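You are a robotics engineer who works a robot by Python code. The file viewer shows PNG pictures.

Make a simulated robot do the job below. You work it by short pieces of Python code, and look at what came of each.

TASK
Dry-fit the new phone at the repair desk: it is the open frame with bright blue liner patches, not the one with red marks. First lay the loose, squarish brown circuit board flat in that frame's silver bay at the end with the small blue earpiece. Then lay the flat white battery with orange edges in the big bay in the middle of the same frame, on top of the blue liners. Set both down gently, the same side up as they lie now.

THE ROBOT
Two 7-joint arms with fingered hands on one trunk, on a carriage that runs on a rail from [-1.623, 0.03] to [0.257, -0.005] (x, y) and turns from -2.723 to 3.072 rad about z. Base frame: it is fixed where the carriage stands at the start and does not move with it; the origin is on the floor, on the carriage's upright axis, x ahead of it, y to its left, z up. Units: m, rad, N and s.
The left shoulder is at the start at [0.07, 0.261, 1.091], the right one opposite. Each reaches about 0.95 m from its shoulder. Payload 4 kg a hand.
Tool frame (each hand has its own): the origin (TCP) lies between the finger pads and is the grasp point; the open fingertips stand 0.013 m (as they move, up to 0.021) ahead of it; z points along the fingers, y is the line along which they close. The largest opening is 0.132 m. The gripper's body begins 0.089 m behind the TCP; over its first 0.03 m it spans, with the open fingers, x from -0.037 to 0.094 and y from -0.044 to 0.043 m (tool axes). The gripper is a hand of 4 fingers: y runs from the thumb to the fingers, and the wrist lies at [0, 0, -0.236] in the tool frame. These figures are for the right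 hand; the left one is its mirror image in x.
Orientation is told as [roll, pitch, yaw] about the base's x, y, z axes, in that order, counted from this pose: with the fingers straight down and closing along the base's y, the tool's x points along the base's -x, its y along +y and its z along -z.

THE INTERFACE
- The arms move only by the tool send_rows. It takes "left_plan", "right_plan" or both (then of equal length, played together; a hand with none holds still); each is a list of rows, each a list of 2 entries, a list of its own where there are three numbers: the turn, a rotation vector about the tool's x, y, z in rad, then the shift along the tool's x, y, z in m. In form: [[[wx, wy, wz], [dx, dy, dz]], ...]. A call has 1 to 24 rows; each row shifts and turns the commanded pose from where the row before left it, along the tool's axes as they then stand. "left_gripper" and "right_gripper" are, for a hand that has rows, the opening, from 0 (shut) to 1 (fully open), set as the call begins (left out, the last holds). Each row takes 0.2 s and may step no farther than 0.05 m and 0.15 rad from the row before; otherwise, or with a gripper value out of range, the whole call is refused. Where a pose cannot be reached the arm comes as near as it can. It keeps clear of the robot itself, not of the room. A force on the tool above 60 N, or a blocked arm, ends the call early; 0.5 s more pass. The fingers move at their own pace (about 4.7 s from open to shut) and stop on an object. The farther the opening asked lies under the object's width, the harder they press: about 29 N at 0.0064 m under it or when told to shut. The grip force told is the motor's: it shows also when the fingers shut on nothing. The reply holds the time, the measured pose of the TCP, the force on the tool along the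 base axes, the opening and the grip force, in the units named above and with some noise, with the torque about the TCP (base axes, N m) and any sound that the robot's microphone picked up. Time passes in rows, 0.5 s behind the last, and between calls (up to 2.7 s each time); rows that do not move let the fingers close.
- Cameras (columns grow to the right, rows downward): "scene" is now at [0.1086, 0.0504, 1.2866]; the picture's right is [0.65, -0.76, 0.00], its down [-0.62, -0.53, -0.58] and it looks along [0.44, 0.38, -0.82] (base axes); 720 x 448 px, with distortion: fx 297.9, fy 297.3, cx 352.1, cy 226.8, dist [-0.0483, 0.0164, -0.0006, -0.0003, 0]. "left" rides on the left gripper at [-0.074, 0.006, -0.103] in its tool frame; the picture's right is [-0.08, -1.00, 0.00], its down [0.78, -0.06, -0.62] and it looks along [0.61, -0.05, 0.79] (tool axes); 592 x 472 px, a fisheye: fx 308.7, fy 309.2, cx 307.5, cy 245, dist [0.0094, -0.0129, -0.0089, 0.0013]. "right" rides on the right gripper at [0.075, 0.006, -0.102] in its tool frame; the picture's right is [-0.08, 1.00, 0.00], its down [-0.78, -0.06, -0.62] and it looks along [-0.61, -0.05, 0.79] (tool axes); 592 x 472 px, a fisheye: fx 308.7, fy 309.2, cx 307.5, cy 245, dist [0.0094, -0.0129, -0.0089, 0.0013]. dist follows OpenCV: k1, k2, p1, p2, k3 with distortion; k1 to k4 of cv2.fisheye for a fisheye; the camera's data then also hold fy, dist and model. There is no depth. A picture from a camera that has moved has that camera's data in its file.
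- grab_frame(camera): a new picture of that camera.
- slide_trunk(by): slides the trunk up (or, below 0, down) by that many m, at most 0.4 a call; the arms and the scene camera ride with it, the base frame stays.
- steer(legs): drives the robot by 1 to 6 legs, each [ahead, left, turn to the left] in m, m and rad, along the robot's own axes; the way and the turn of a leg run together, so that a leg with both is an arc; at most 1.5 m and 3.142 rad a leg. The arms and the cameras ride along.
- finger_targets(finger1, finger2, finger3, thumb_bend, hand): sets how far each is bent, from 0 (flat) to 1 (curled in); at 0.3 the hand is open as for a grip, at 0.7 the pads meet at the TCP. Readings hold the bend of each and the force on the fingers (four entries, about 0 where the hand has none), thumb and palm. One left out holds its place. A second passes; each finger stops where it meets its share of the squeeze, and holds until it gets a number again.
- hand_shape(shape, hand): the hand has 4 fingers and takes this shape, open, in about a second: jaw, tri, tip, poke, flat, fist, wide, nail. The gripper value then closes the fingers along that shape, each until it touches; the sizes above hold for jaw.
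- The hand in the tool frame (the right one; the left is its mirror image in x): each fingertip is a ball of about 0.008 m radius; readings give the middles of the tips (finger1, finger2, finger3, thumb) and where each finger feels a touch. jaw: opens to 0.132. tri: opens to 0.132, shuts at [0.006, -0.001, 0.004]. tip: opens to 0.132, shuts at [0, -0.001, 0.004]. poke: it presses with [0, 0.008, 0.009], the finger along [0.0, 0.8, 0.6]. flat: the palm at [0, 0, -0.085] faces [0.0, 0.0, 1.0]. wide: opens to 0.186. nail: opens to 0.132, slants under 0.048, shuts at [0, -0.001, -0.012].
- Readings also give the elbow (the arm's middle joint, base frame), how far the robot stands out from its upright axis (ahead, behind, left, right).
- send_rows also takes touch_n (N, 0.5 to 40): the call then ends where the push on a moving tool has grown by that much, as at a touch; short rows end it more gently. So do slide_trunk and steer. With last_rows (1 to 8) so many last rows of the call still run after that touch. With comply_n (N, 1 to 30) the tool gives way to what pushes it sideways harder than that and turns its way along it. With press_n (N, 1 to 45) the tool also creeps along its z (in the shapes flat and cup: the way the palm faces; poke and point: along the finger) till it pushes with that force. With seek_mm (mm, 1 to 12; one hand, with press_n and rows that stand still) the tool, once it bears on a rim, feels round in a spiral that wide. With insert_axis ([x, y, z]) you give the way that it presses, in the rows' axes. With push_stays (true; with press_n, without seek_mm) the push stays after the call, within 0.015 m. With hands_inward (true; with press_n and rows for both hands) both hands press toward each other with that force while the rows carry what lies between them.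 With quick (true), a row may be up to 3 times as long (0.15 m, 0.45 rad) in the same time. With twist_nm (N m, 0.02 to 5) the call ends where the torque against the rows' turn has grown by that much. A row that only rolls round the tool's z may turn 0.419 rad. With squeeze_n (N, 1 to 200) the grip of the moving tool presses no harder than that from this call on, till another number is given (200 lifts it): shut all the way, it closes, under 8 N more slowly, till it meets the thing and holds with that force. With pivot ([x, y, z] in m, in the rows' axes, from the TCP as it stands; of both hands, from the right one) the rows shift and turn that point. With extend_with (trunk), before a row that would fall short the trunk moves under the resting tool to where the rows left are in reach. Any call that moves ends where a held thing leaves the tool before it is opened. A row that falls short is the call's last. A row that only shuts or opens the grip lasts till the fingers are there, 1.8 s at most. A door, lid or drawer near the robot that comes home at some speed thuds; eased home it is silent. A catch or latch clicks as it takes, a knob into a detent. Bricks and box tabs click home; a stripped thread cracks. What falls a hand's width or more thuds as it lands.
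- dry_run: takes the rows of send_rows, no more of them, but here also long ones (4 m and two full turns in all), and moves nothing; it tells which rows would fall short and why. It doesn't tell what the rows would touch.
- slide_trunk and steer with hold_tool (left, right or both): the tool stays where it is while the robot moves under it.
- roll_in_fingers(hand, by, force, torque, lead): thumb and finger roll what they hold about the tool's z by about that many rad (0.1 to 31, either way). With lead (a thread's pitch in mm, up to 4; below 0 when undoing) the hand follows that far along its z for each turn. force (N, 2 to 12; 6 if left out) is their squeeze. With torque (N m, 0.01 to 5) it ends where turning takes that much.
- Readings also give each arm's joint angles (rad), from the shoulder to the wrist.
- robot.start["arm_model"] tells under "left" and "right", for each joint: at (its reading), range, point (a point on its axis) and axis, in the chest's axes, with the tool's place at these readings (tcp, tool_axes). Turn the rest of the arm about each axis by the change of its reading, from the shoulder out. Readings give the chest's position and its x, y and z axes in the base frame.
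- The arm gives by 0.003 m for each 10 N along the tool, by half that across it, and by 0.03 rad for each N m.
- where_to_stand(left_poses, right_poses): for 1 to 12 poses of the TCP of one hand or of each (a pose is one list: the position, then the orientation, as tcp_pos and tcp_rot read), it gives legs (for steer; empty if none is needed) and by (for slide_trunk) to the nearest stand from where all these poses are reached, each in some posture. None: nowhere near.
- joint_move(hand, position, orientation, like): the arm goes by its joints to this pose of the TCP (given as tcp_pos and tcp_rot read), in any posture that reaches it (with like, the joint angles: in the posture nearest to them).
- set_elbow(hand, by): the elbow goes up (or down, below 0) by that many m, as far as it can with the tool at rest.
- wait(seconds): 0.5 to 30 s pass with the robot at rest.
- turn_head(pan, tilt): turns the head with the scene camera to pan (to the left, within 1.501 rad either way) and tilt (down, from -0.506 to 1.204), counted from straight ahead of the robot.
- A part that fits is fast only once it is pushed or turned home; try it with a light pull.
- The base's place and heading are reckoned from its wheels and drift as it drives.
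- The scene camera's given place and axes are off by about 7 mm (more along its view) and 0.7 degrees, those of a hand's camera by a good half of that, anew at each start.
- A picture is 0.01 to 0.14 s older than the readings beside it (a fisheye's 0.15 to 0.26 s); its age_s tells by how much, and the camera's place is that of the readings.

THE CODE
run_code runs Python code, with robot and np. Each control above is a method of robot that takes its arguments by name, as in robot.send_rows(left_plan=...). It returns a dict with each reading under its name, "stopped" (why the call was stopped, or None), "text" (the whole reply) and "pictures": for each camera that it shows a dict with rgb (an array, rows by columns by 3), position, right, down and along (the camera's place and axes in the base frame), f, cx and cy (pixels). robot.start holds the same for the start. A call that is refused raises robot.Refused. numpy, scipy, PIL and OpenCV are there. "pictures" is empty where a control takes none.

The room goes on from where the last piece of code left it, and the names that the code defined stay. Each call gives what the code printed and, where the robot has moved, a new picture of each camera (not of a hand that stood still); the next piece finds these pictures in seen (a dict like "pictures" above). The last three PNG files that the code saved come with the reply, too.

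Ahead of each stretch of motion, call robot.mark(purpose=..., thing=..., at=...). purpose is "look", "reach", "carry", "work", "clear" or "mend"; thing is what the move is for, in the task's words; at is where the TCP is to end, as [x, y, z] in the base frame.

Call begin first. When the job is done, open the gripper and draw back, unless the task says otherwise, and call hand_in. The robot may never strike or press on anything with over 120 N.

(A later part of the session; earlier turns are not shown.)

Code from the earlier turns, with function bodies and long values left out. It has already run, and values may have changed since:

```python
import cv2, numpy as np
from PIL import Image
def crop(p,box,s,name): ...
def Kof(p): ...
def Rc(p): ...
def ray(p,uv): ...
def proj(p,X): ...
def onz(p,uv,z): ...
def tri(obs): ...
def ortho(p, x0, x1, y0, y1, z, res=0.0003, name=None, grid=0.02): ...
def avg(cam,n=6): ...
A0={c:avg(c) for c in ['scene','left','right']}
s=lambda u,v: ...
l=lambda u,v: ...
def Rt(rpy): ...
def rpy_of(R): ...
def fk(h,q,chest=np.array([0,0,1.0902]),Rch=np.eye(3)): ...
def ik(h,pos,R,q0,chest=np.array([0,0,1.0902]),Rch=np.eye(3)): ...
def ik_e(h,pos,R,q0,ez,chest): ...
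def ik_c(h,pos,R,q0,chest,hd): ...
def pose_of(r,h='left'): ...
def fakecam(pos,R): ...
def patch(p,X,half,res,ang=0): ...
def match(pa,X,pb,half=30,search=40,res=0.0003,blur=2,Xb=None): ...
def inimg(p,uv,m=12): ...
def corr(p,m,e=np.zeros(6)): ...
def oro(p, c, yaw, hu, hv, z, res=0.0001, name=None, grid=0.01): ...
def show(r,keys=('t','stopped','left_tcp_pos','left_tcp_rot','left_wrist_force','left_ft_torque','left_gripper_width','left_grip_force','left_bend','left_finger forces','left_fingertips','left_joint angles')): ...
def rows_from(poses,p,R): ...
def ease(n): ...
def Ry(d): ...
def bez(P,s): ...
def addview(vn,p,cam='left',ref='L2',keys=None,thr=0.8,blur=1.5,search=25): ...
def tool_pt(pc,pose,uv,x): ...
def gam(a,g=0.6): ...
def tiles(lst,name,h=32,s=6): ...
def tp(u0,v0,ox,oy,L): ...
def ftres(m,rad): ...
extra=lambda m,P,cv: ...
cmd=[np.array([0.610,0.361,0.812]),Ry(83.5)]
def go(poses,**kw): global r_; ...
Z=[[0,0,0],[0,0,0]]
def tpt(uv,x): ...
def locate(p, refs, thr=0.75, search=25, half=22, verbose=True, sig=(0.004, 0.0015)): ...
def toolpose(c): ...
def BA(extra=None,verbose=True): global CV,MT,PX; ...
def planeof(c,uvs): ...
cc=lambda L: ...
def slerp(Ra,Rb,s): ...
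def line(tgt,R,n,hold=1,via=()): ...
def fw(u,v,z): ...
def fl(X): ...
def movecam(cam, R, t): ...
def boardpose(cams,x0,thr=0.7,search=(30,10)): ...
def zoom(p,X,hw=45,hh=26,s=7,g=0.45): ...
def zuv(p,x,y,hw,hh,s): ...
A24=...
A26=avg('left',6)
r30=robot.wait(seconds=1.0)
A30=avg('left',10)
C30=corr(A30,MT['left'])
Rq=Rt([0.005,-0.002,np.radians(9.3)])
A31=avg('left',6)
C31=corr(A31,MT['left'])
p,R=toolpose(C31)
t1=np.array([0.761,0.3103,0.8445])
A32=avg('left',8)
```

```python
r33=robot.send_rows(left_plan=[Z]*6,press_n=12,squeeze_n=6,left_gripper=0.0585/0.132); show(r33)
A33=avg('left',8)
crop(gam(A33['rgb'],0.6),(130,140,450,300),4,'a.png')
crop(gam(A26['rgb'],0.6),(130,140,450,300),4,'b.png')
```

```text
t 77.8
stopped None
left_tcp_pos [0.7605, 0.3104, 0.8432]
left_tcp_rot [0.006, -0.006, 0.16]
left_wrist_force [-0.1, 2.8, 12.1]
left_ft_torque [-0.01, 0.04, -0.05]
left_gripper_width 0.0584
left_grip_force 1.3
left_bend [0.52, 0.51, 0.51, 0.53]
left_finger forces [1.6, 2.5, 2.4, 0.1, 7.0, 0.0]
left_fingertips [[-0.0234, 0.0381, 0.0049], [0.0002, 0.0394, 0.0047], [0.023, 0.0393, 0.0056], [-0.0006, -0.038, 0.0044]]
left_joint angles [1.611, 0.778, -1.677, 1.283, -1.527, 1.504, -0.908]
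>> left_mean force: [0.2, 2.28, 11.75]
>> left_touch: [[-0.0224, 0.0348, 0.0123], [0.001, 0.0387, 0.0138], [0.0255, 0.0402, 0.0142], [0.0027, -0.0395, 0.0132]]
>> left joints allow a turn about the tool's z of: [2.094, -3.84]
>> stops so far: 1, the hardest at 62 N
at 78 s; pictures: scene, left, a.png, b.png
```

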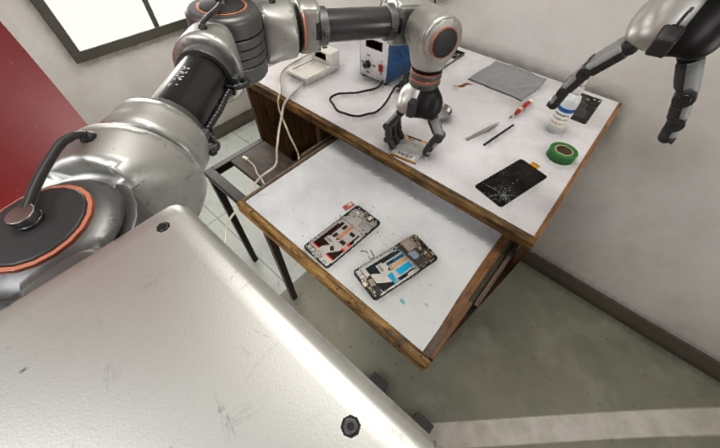

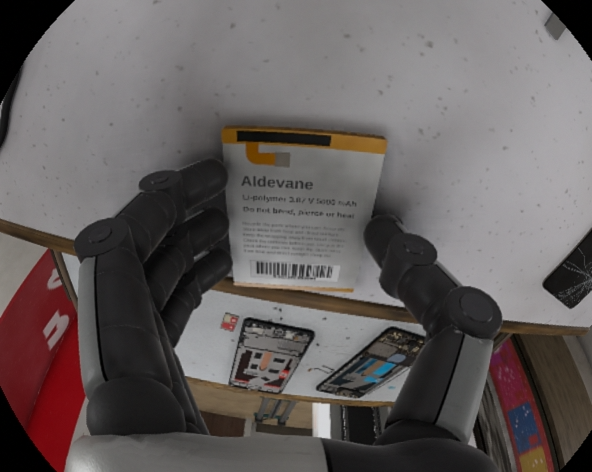

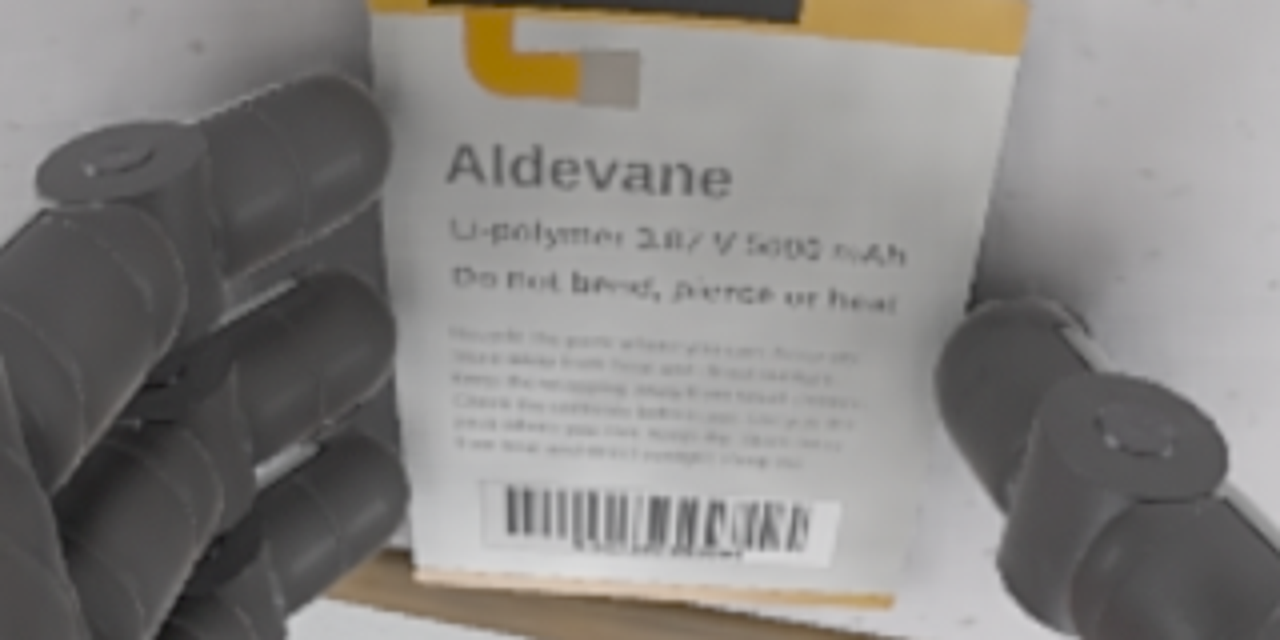

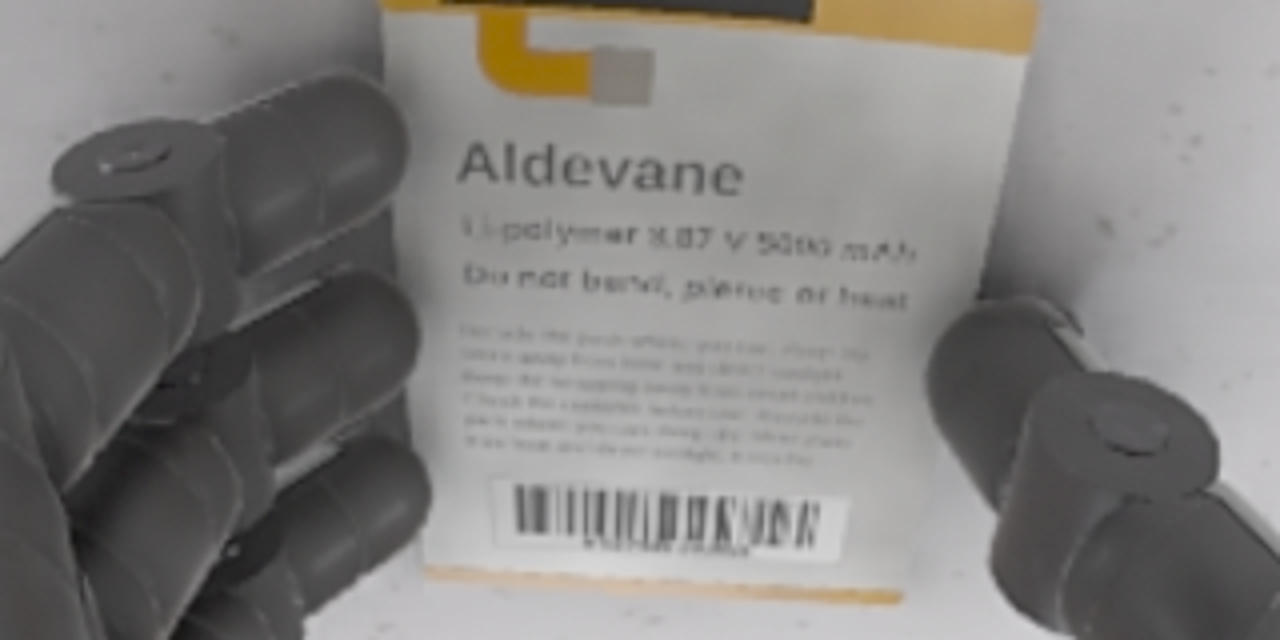

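```python
robot.mark(purpose="mend",thing="battery",at=[0.7605,0.3104,0.846])
r_=robot.send_rows(left_plan=[Z]*3,press_n=12,squeeze_n=5,left_gripper=0.0545/0.132); show(r_)
piv=[0,-0.038,0.013]
# tool x points along base -x, so a negative turn about it raises the fingers' side
r34=robot.send_rows(left_plan=[[[-a,0,0],[0,0,0]] for a in [0.008,0.012,0.014,0.014,0.012,0,0]],pivot=piv,press_n=4); show(r34)
A34=avg('left',8)
crop(gam(A34['rgb'],0.6),(130,110,450,310),4,'a.png')
```

```text
t 78.8
stopped None
left_tcp_pos [0.7604, 0.3104, 0.8431]
left_tcp_rot [0.01, -0.004, 0.161]
left_wrist_force [-0.3, 2.7, 11.6]
left_ft_torque [0.26, 0.07, 0.01]
left_gripper_width 0.0574
left_grip_force 5.0
left_bend [0.52, 0.52, 0.51, 0.53]
left_finger forces [2.7, 3.6, 3.5, 0.1, 4.7, 0.0]
left_fingertips [[-0.0234, 0.0381, 0.0049], [0.001, 0.0383, 0.0048], [0.023, 0.0393, 0.0056], [0.0009, -0.0375, 0.0031]]
left_joint angles [1.611, 0.777, -1.679, 1.283, -1.531, 1.506, -0.906]
>> left_mean force: [0.38, 2.83, 12.1]
>> left_touch: [[-0.0227, 0.0358, 0.0127], [0.0008, 0.0387, 0.0141], [0.0243, 0.0386, 0.014], [0.0008, -0.0367, 0.0122]]
>> left joints allow a turn about the tool's z of: [2.094, -3.84]
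>> stops so far: 1, the hardest at 62 N
t 80.7
stopped None
left_tcp_pos [0.7603, 0.3086, 0.8453]
left_tcp_rot [0.056, -0.002, 0.161]
left_wrist_force [0.1, -0.6, 6.0]
left_ft_torque [0.0, -0.01, 0.05]
left_gripper_width 0.052
left_grip_force 0.6
left_bend [0.54, 0.54, 0.54, 0.54]
left_finger forces [0.9, 1.4, 0.2, 0.1, 3.4, 0.0]
left_fingertips [[-0.0232, 0.0341, 0.005], [0.0002, 0.0344, 0.005], [0.0233, 0.0343, 0.0052], [0.0, -0.0354, 0.0024]]
left_joint angles [1.627, 0.75, -1.693, 1.276, -1.552, 1.538, -0.887]
>> left_mean force: [0.74, -0.7, 5.12]
>> left_touch: [[-0.0227, 0.0334, 0.0131], [-0.0001, 0.0329, 0.0131], -, [-0.0001, -0.0362, 0.0118]]
>> left joints allow a turn about the tool's z of: [2.094, -3.84]
>> stops so far: 1, the hardest at 62 N
at 81 s; pictures: scene, left, a.png
```

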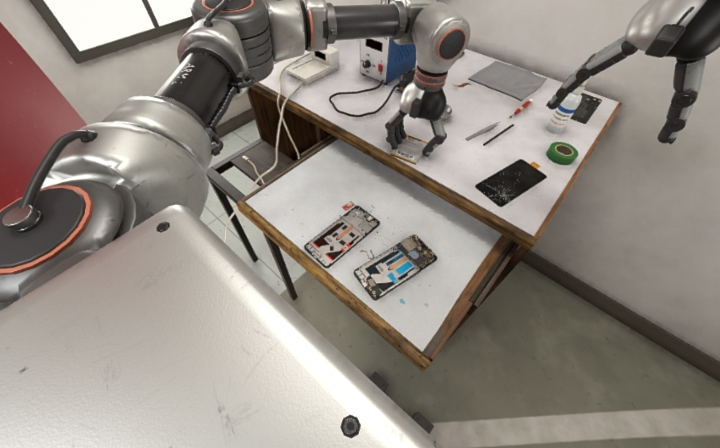

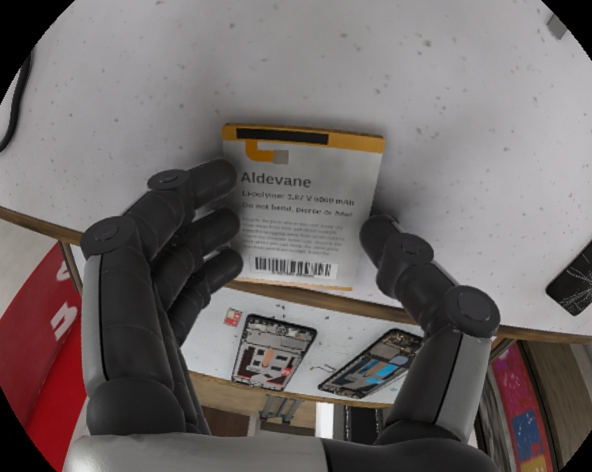

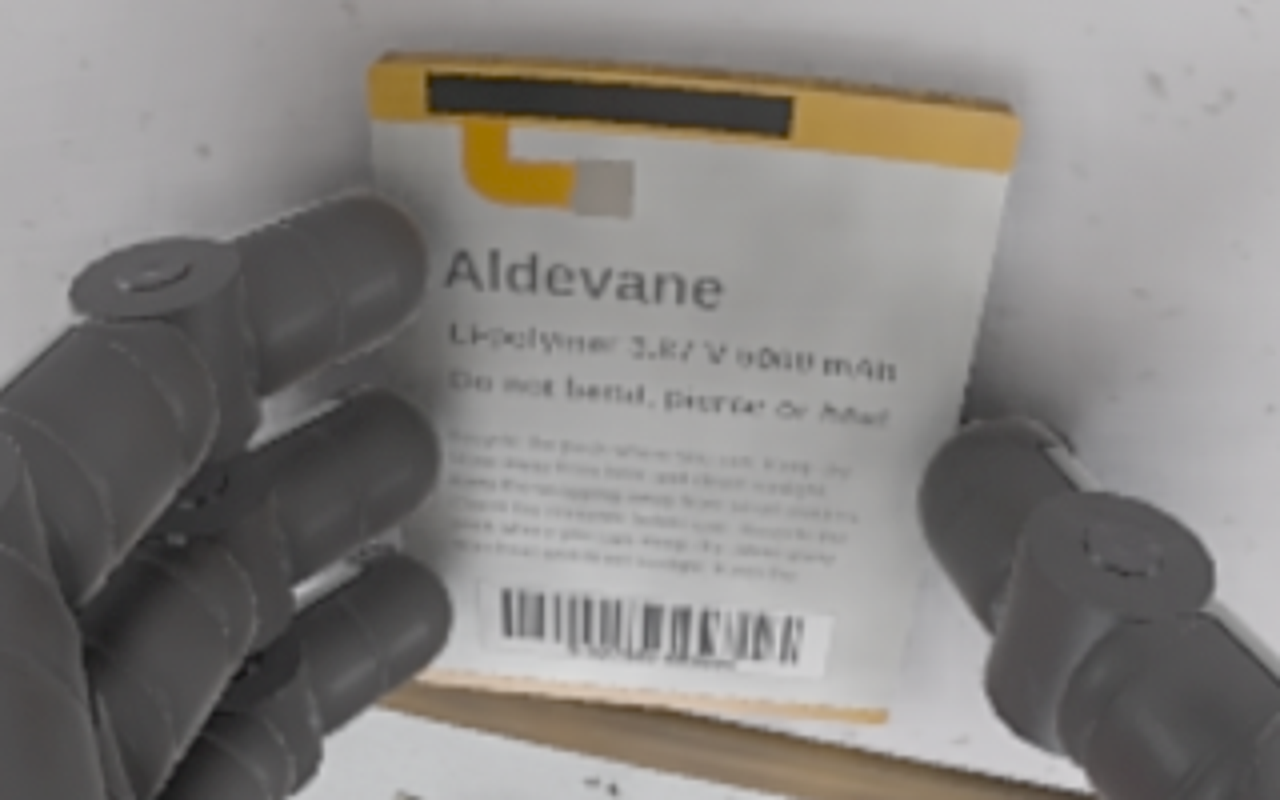

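```python
robot.mark(purpose="mend",thing="battery",at=[0.7645,0.2875,0.852])
cmd[:]=[np.array([0.7608,0.3092,0.8445]),Rt([0.065,-0.002,np.radians(9.3)])]
Rq=Rt([-0.027,-0.002,np.radians(9.0)])
r_=go(line([0.7645,0.2875,0.8525],Rq,6,hold=0,via=[[0.761,0.309,0.856]]))
r35=robot.finger_targets(finger1=0.335,finger2=0.335,finger3=0.335,thumb_bend=0.665,hand='left'); show(r35)
```

```text
t 81.7
stopped stopped in row 4 (left hand): the held thing left the tool; the commanded pose is now the measured one
left_tcp_pos [0.7619, 0.3008, 0.8533]
left_tcp_rot [0.01, -0.001, 0.159]
left_wrist_force [0.4, -0.2, 0.6]
left_ft_torque [0.04, -0.03, -0.01]
left_gripper_width 0.0539
left_grip_force 0.0
left_bend [0.54, 0.54, 0.54, 0.54]
left_finger forces [0.1, 0.1, 0.1, 0.0, 0.1, 0.0]
left_fingertips [[-0.0225, 0.0347, 0.0057], [0.0001, 0.0349, 0.0049], [0.0241, 0.0349, 0.0048], [0.0004, -0.0377, 0.0024]]
left_joint angles [1.623, 0.759, -1.67, 1.285, -1.525, 1.524, -0.888]
>> left joints allow a turn about the tool's z of: [2.094, -3.84]
>> stops so far: 1, the hardest at 62 N
>> stopped in row 4 (left hand): the held thing left the tool; the commanded pose is now the measured one
t 83.0
stopped None
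left_tcp_pos [0.7619, 0.3009, 0.8533]
left_tcp_rot [0.01, -0.001, 0.159]
left_wrist_force [-0.5, 1.5, 0.5]
left_ft_torque [-0.03, -0.01, -0.02]
left_gripper_width 0.0629
left_grip_force 0.1
left_bend [0.47, 0.46, 0.46, 0.6]
left_finger forces [0.0, 0.0, 0.0, 0.1, 0.1, 0.0]
left_fingertips [[-0.0229, 0.046, 0.0057], [0.0008, 0.0484, 0.0063], [0.0231, 0.0474, 0.005], [0.0003, -0.0275, 0.0041]]
left_joint angles [1.623, 0.759, -1.67, 1.285, -1.525, 1.524, -0.888]
>> left_mean force: [-0.03, 0.02, -0.06]
>> stops so far: 1, the hardest at 62 N
at 83 s; pictures: scene, left
```

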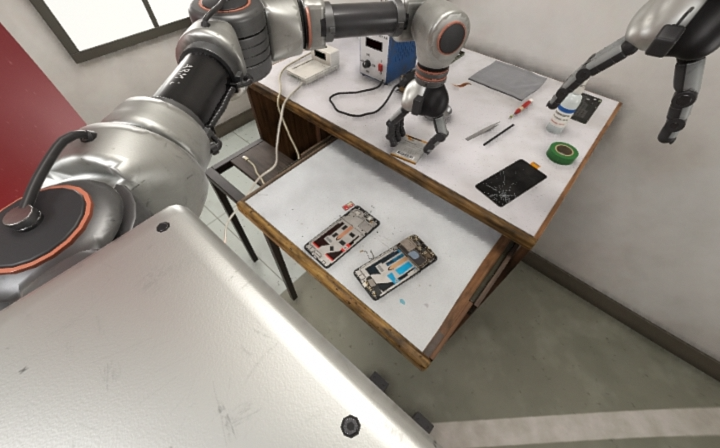

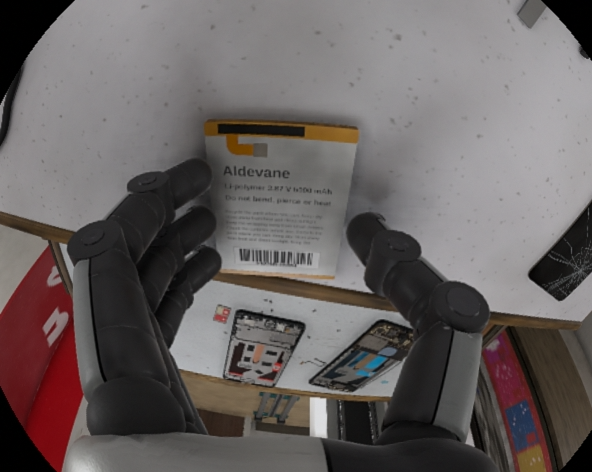

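```python
cmd[:]=[np.array([0.7619,0.3008,0.8533]),Rt([0.010,-0.001,0.159])]
r36=go(line([0.7645,0.2875,0.8525],Rq,6,hold=3))
A36=avg('left',8); C36=corr(A36,MT['left']); p,R=toolpose(C36); print(p,np.degrees(rpy_of(R)))
oro(C36,p[:2]+0.024*R[:2,1],np.degrees(rpy_of(R)[2]),0.06,0.06,0.835,res=0.000125,name='a.png');
```

```text
t 85.3
stopped None
left_tcp_pos [0.7646, 0.2883, 0.8525]
left_tcp_rot [-0.025, -0.006, 0.161]
left_wrist_force [-0.4, 0.0, 0.5]
left_ft_torque [-0.04, 0.0, 0.02]
left_gripper_width 0.0695
left_grip_force 0.0
left_bend [0.35, 0.36, 0.37, 0.66]
left_finger forces [0.1, 0.0, 0.1, 0.0, 0.0, 0.0]
left_fingertips [[-0.0233, 0.0657, 0.0067], [0.0001, 0.063, 0.0063], [0.0233, 0.0626, 0.0064], [-0.0004, -0.0157, 0.0031]]
left_joint angles [1.611, 0.75, -1.656, 1.281, -1.511, 1.503, -0.883]
>> left_mean force: [0.38, 0.04, 0.11]
>> left joints allow a turn about the tool's z of: [2.094, -3.84]
>> stops so far: 1, the hardest at 62 N
[0.765  0.2886 0.8529] [-1.3973 -0.3654  9.0597]
at 85 s; pictures: scene, left, a.png
```

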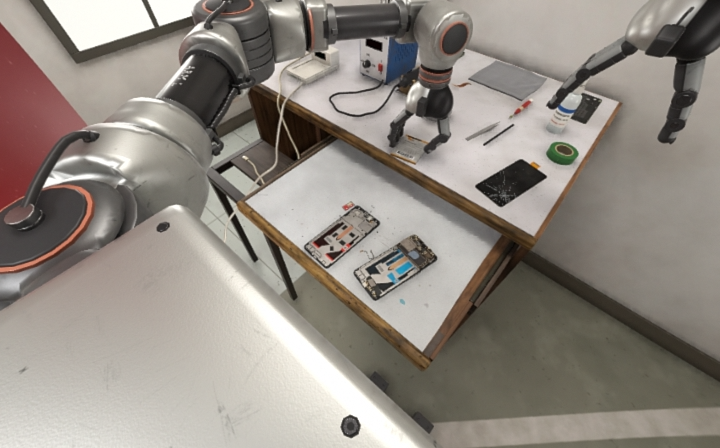

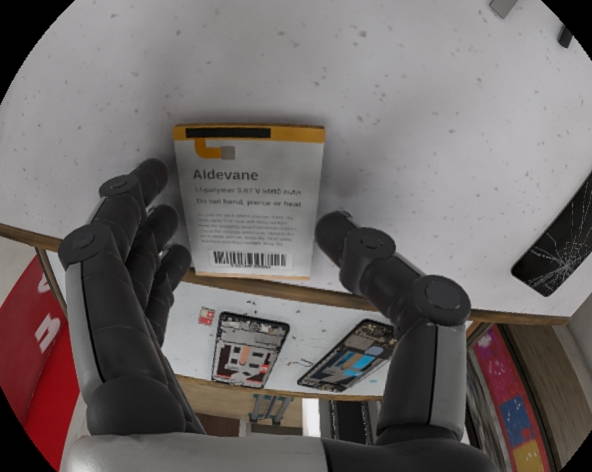

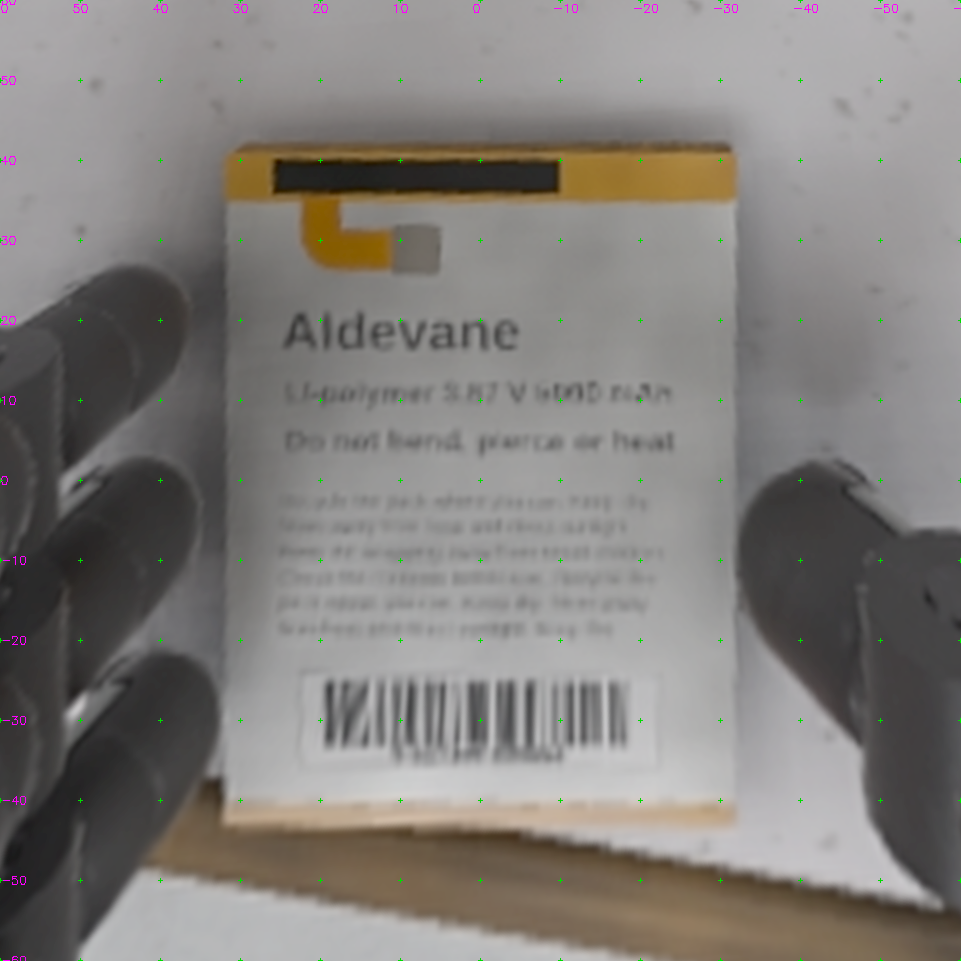

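```python
robot.mark(purpose="mend",thing="battery",at=[0.7638,0.289,0.845])
t1=np.array([0.7636,0.2890,0.8465])
r_=go([(cmd[0]+(t1-cmd[0])*s,Rq) for s in [0.3,0.65,0.9]+[1]*9],press_n=13,squeeze_n=5)
T=r_.get('left_touch'); print(T)
r37=robot.finger_targets(finger1=0.41,finger2=0.41,finger3=0.41,hand='left'); show(r37)
A37=avg('left',8)
crop(gam(A37['rgb'],0.6),(90,110,410,310),4,'a.png')
```

```text
t 88.2
stopped None
left_tcp_pos [0.7645, 0.286, 0.8422]
left_tcp_rot [-0.005, -0.001, 0.155]
left_wrist_force [3.4, -4.8, 12.5]
left_ft_torque [0.74, 0.38, -0.06]
left_gripper_width 0.0718
left_grip_force 6.5
left_bend [0.33, 0.33, 0.35, 0.65]
left_finger forces [0.3, 0.0, 11.5, 0.0, 0.0, 0.0]
left_fingertips [[-0.0222, 0.069, 0.0054], [-0.0006, 0.0684, 0.005], [0.0229, 0.0658, 0.0052], [-0.0001, -0.0134, 0.0011]]
left_joint angles [1.599, 0.735, -1.663, 1.271, -1.524, 1.503, -0.881]
>> left_mean force: [3.15, -3.82, 12.92]
>> left_touch: [-, -, [0.0224, 0.0699, 0.0134], -]
>> left joints allow a turn about the tool's z of: [2.094, -3.84]
>> stops so far: 1, the hardest at 62 N
[None, None, [0.0224, 0.0699, 0.0134], None]
t 89.1
stopped None
left_tcp_pos [0.7647, 0.2864, 0.8429]
left_tcp_rot [-0.005, -0.004, 0.156]
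left_wrist_force [1.8, -3.2, 11.3]
left_ft_torque [0.77, 0.16, -0.06]
left_gripper_width 0.0688
left_grip_force 6.2
left_bend [0.34, 0.34, 0.35, 0.65]
left_finger forces [1.5, 6.1, 4.4, 0.0, 0.0, 0.0]
left_fingertips [[-0.0231, 0.0669, 0.0043], [0.0001, 0.0684, 0.005], [0.0235, 0.0648, 0.0052], [-0.0001, -0.0134, 0.0011]]
left_joint angles [1.599, 0.738, -1.663, 1.274, -1.527, 1.499, -0.881]
>> left_mean force: [2.68, -2.5, 11.76]
>> left_touch: [[-0.0209, 0.0708, 0.013], [0.0009, 0.0734, 0.0123], [0.0252, 0.07, 0.0115], -]
>> stops so far: 1, the hardest at 62 N
at 89 s; pictures: scene, left, a.png
```

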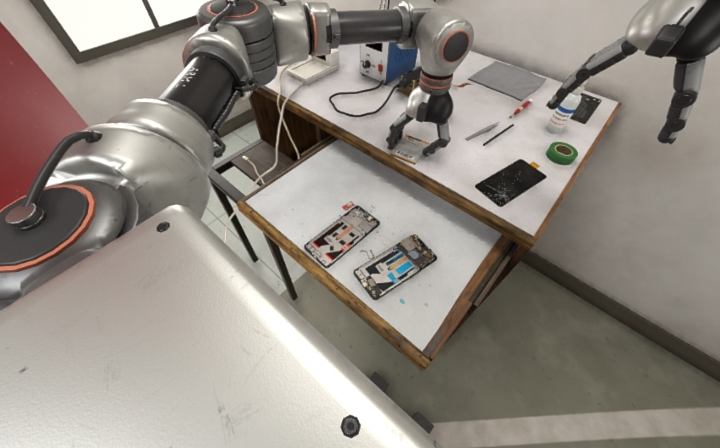

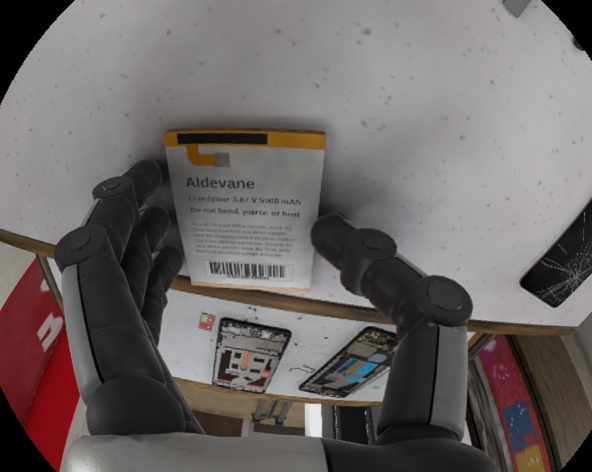

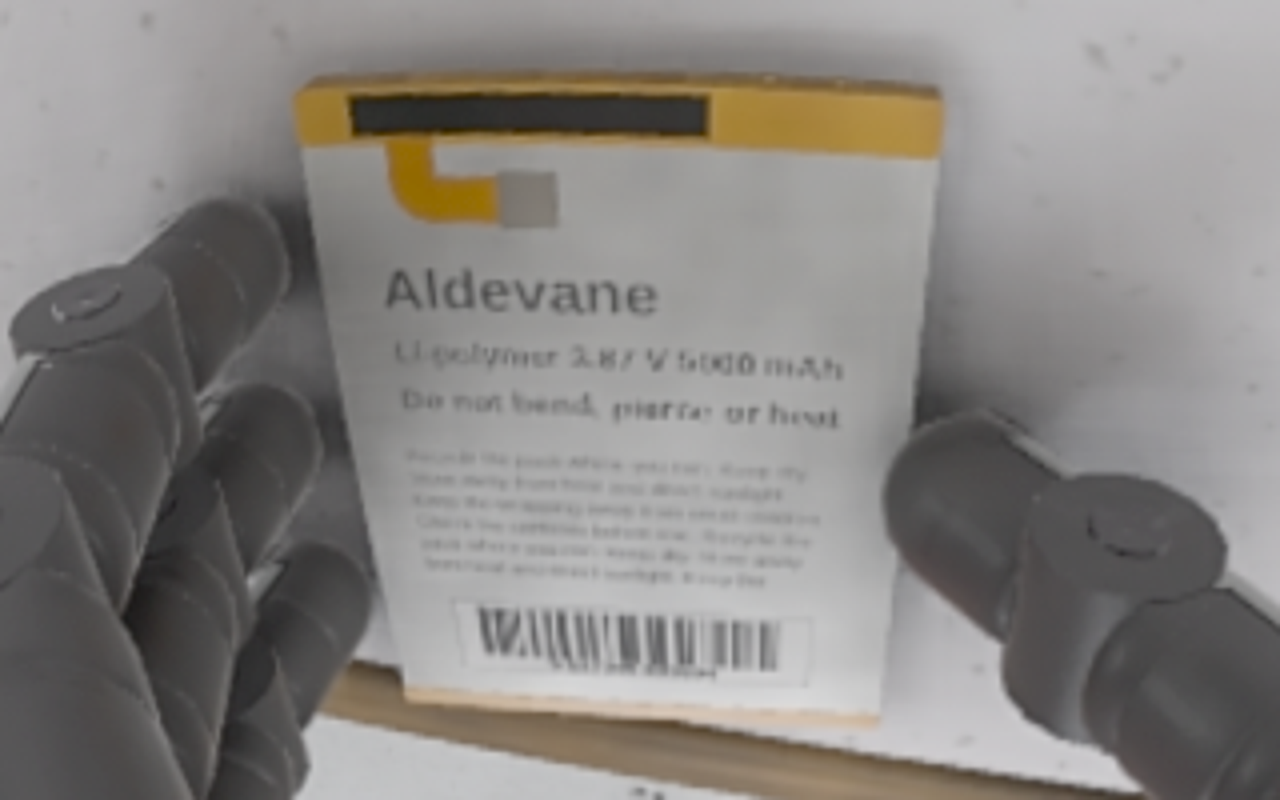

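```python
robot.mark(purpose="mend",thing="battery",at=[0.766,0.276,0.842])
cmd[0]=np.array([0.7636,0.2890,0.8398])
Rq=Rt([-0.012,-0.002,np.radians(9.0)])
r_=go(line([0.7645,0.2865,0.8462],Rq,3,hold=0),squeeze_n=9)
r_=robot.finger_targets(finger1=0.27,finger2=0.27,finger3=0.27,thumb_bend=0.66,hand='left'); show(r_)
```

```text
t 90.2
stopped None
left_tcp_pos [0.7655, 0.2876, 0.8442]
left_tcp_rot [-0.011, -0.003, 0.156]
left_wrist_force [-0.4, 0.7, 1.2]
left_ft_torque [0.02, 0.01, -0.05]
left_gripper_width 0.0676
left_grip_force 0.2
left_bend [0.35, 0.34, 0.35, 0.65]
left_finger forces [0.5, 0.2, 0.1, 0.0, 0.1, 0.0]
left_fingertips [[-0.023, 0.0652, 0.0049], [0.0001, 0.0674, 0.0058], [0.0227, 0.0652, 0.0049], [-0.0001, -0.0134, 0.0011]]
left_joint angles [1.6, 0.74, -1.66, 1.276, -1.524, 1.501, -0.88]
>> left_touch: [[-0.0206, 0.0685, 0.0134], -, -, -]
>> left joints allow a turn about the tool's z of: [2.094, -3.84]
>> stops so far: 1, the hardest at 62 N
t 91.5
stopped None
left_tcp_pos [0.7656, 0.2873, 0.8443]
left_tcp_rot [-0.01, -0.003, 0.154]
left_wrist_force [-0.6, -0.3, 0.0]
left_ft_torque [0.05, 0.0, -0.01]
left_gripper_width 0.0726
left_grip_force 0.5
left_bend [0.33, 0.31, 0.34, 0.66]
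left_finger forces [0.3, 0.0, 0.5, 0.1, 0.1, 0.0]
left_fingertips [[-0.0229, 0.0688, 0.0058], [0.0002, 0.0722, 0.005], [0.023, 0.0685, 0.0057], [-0.0002, -0.0153, 0.003]]
left_joint angles [1.6, 0.738, -1.662, 1.276, -1.525, 1.503, -0.878]
>> left_mean force: [-0.28, -0.11, 1.43]
>> left_touch: [-, -, [0.023, 0.0686, 0.0126], -]
>> stops so far: 1, the hardest at 62 N
at 91 s; pictures: scene, left
```

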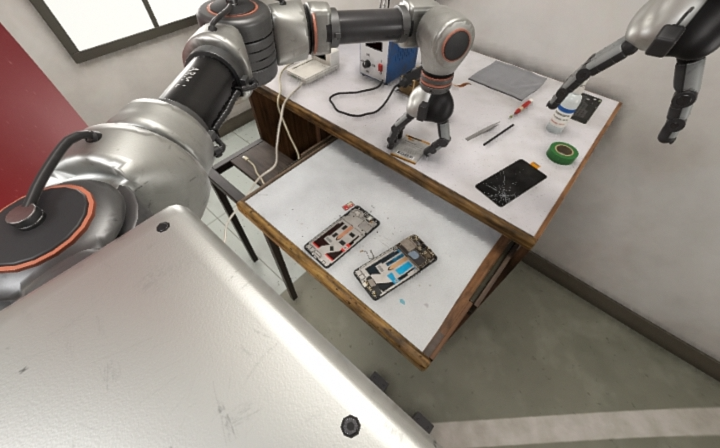

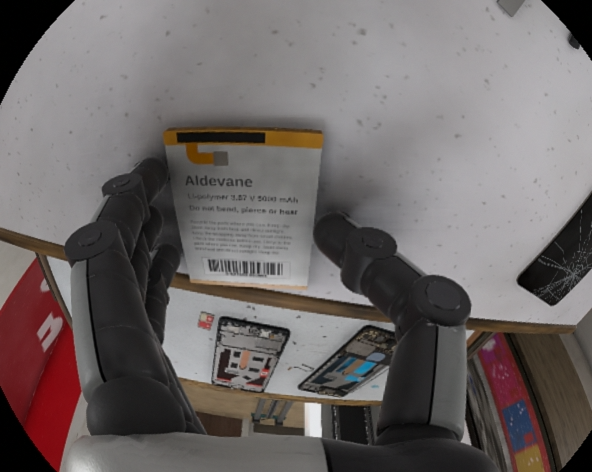

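```python
poses=[(np.array([0.7645,0.2865,0.8478]),Rq)]*4
poses+=[(np.array([0.7645,0.2865,0.8478])+np.array([0.0012,-0.0105,0])*s,Rq) for s in list(ease(7))+[1]]
r38=go(poses,touch_n=4)
A38=avg('left',8); C38=corr(A38,MT['left']); p,R=toolpose(C38); print(p,np.degrees(rpy_of(R)))
oro(C38,p[:2]+0.038*R[:2,1],np.degrees(rpy_of(R)[2]),0.06,0.06,0.835,res=0.000125,name='a.png');
```

```text
t 94.1
stopped None
left_tcp_pos [0.766, 0.2762, 0.8457]
left_tcp_rot [-0.011, -0.003, 0.154]
left_wrist_force [-0.3, -0.6, -0.3]
left_ft_torque [-0.02, 0.0, 0.02]
left_gripper_width 0.0766
left_grip_force 0.2
left_bend [0.28, 0.27, 0.27, 0.66]
left_finger forces [0.0, 0.0, 0.0, 0.1, 0.0, 0.1]
left_fingertips [[-0.0232, 0.0766, 0.0039], [0.0004, 0.0773, 0.0041], [0.0229, 0.077, 0.0049], [0.0002, -0.0127, 0.0016]]
left_joint angles [1.6, 0.719, -1.658, 1.274, -1.524, 1.504, -0.862]
>> left joints allow a turn about the tool's z of: [2.094, -3.84]
>> stops so far: 1, the hardest at 62 N
[0.766  0.2754 0.8457] [-0.5347 -0.2644  8.9414]
at 94 s; pictures: scene, left, a.png
```

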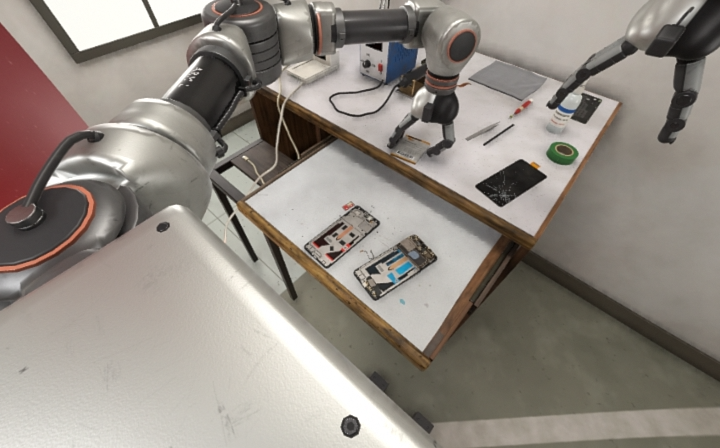

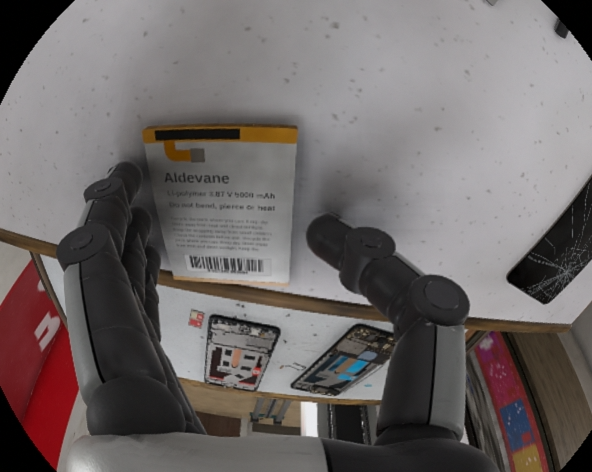

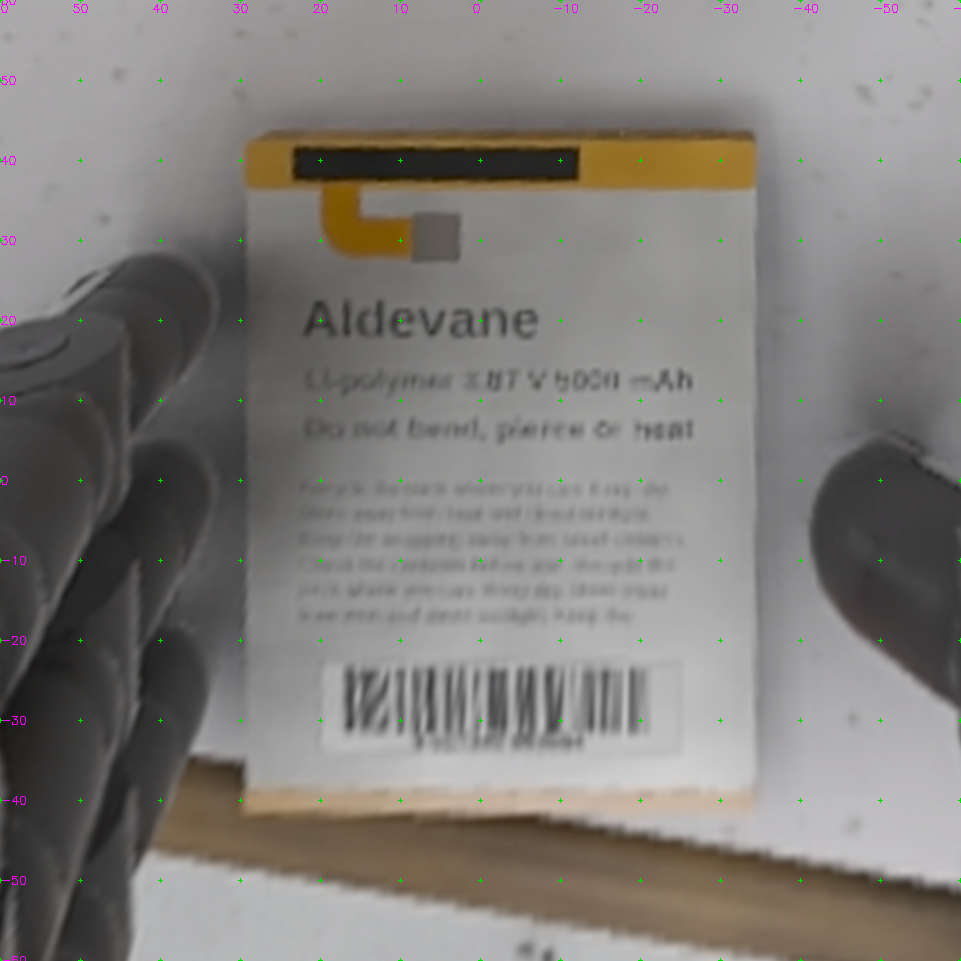

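```python
Rq=Rt([-0.024,-0.002,np.radians(9.0)])
t1=np.array([0.7668,0.2745,0.845])
r_=go(line(t1,Rq,3,hold=7),press_n=9)
r39=robot.finger_targets(thumb_bend=0.82,hand='left'); show(r39)
r39=robot.wait(seconds=1.0); show(r39)
A39=avg('left',8)
crop(gam(A39['rgb'],0.6),(70,110,390,310),4,'a.png')
```

```text
t 96.6
stopped None
left_tcp_pos [0.7659, 0.2739, 0.8402]
left_tcp_rot [-0.011, -0.004, 0.156]
left_wrist_force [-0.2, -0.7, 9.2]
left_ft_torque [0.66, 0.24, 0.04]
left_gripper_width 0.078
left_grip_force 4.3
left_bend [0.25, 0.26, 0.26, 0.66]
left_finger forces [0.4, 3.7, 4.9, 0.0, 0.3, 0.0]
left_fingertips [[-0.0234, 0.0792, 0.0024], [0.0003, 0.0783, 0.0039], [0.0233, 0.0775, 0.0038], [-0.0001, -0.0108, -0.0008]]
left_joint angles [1.592, 0.714, -1.658, 1.267, -1.529, 1.496, -0.86]
>> left_mean force: [-0.9, 0.26, 9.3]
>> left_touch: [[-0.0225, 0.0788, 0.0103], [-0.0002, 0.078, 0.0099], [0.0227, 0.0786, 0.0096], -]
>> left joints allow a turn about the tool's z of: [2.094, -3.84]
>> stops so far: 1, the hardest at 62 N
t 97.9
stopped None
left_tcp_pos [0.7662, 0.2741, 0.8402]
left_tcp_rot [-0.007, -0.003, 0.159]
left_wrist_force [-1.3, -0.2, 8.9]
left_ft_torque [0.59, 0.2, 0.08]
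left_gripper_width 0.06
left_grip_force 3.8
left_bend [0.25, 0.26, 0.26, 0.81]
left_finger forces [0.5, 2.9, 4.3, 0.0, 0.1, 0.0]
left_fingertips [[-0.0234, 0.0792, 0.0024], [0.0003, 0.0783, 0.0039], [0.0233, 0.0775, 0.0038], [-0.0001, 0.0087, -0.008]]
left_joint angles [1.593, 0.71, -1.658, 1.265, -1.529, 1.499, -0.859]
>> left_mean force: [-0.83, -0.34, 8.24]
>> left_touch: [[-0.0229, 0.0789, 0.0103], [-0.0004, 0.0786, 0.0101], [0.0232, 0.0782, 0.0103], -]
>> stops so far: 1, the hardest at 62 N
t 98.9
stopped None
left_tcp_pos [0.7662, 0.2741, 0.8402]
left_tcp_rot [-0.007, -0.003, 0.159]
left_wrist_force [-1.8, 0.1, 9.0]
left_ft_torque [0.64, 0.16, 0.11]
left_gripper_width 0.058
left_grip_force 4.4
left_bend [0.27, 0.26, 0.26, 0.83]
left_finger forces [0.7, 3.0, 4.3, 0.1, 0.0, 0.1]
left_fingertips [[-0.023, 0.0786, 0.0019], [0.0003, 0.0783, 0.0039], [0.0233, 0.0775, 0.0038], [0.0008, 0.0101, -0.0106]]
left_joint angles [1.592, 0.71, -1.658, 1.265, -1.529, 1.499, -0.859]
>> left_mean force: [-0.79, -0.42, 7.82]
>> left_touch: [[-0.0227, 0.0777, 0.0109], [-0.0002, 0.0778, 0.0104], [0.0236, 0.0778, 0.0099], -]
>> stops so far: 1, the hardest at 62 N
at 99 s; pictures: scene, left, a.png
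```

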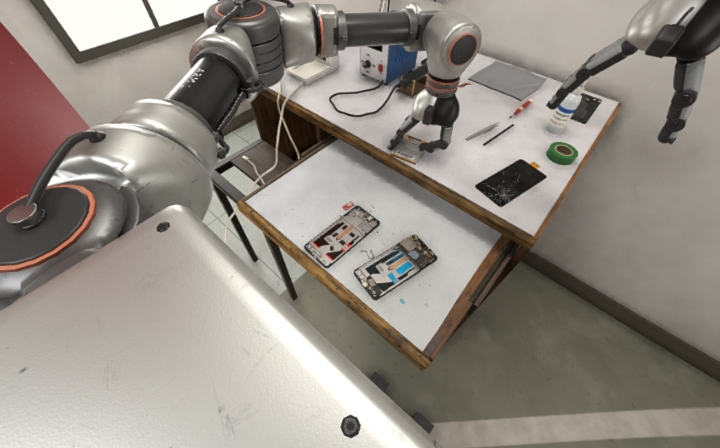

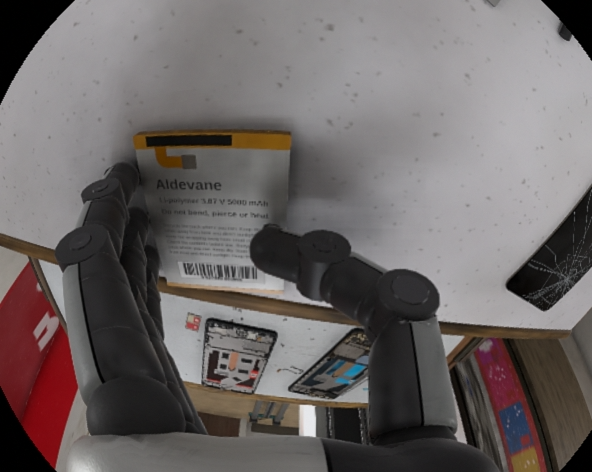

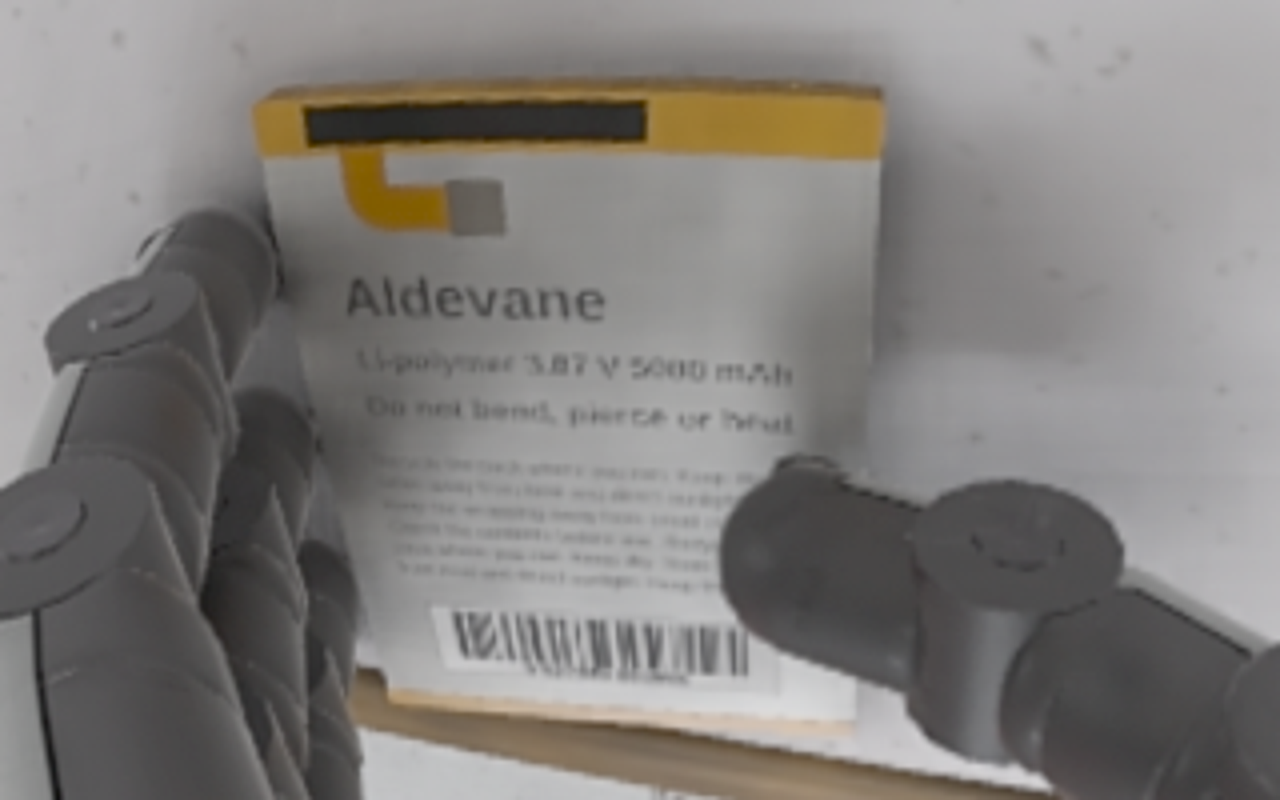

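```python
r_=robot.finger_targets(thumb_bend=0.715,hand='left'); print(r_['left_fingertips'])
pv=[0,0.078,0.010]
r_=robot.send_rows(left_plan=[[[-a,0,0],[0,0,0]] for a in [0,0,0,0.005,0.006,0.005,0,0,0]],pivot=pv,press_n=12,squeeze_n=16); show(r_)
A40=avg('left',8)
crop(gam(A40['rgb'],0.6),(70,110,390,310),4,'a.png')
```

```text
[[-0.0232, 0.0797, 0.0037], [0.0003, 0.0783, 0.0039], [0.0233, 0.0775, 0.0038], [-0.0006, -0.0039, -0.001]]
t 102.1
stopped None
left_tcp_pos [0.7667, 0.2737, 0.8408]
left_tcp_rot [0.008, -0.005, 0.157]
left_wrist_force [0.2, 1.9, 8.2]
left_ft_torque [0.46, 0.13, -0.02]
left_gripper_width 0.0703
left_grip_force 4.3
left_bend [0.25, 0.26, 0.25, 0.76]
left_finger forces [0.3, 3.6, 2.3, 0.0, 2.7, 0.0]
left_fingertips [[-0.0231, 0.0802, 0.0027], [-0.0001, 0.0773, 0.0053], [0.0227, 0.0785, 0.004], [0.0, -0.0023, -0.0001]]
left_joint angles [1.595, 0.703, -1.663, 1.264, -1.539, 1.506, -0.853]
>> left_mean force: [-0.83, 1.47, 9.88]
>> left_touch: [-, [0.0005, 0.0768, 0.0113], [0.023, 0.0785, 0.0108], [0.0015, -0.0009, 0.0086]]
>> left joints allow a turn about the tool's z of: [2.094, -3.84]
>> stops so far: 1, the hardest at 62 N
at 102 s; pictures: scene, left, a.png
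```

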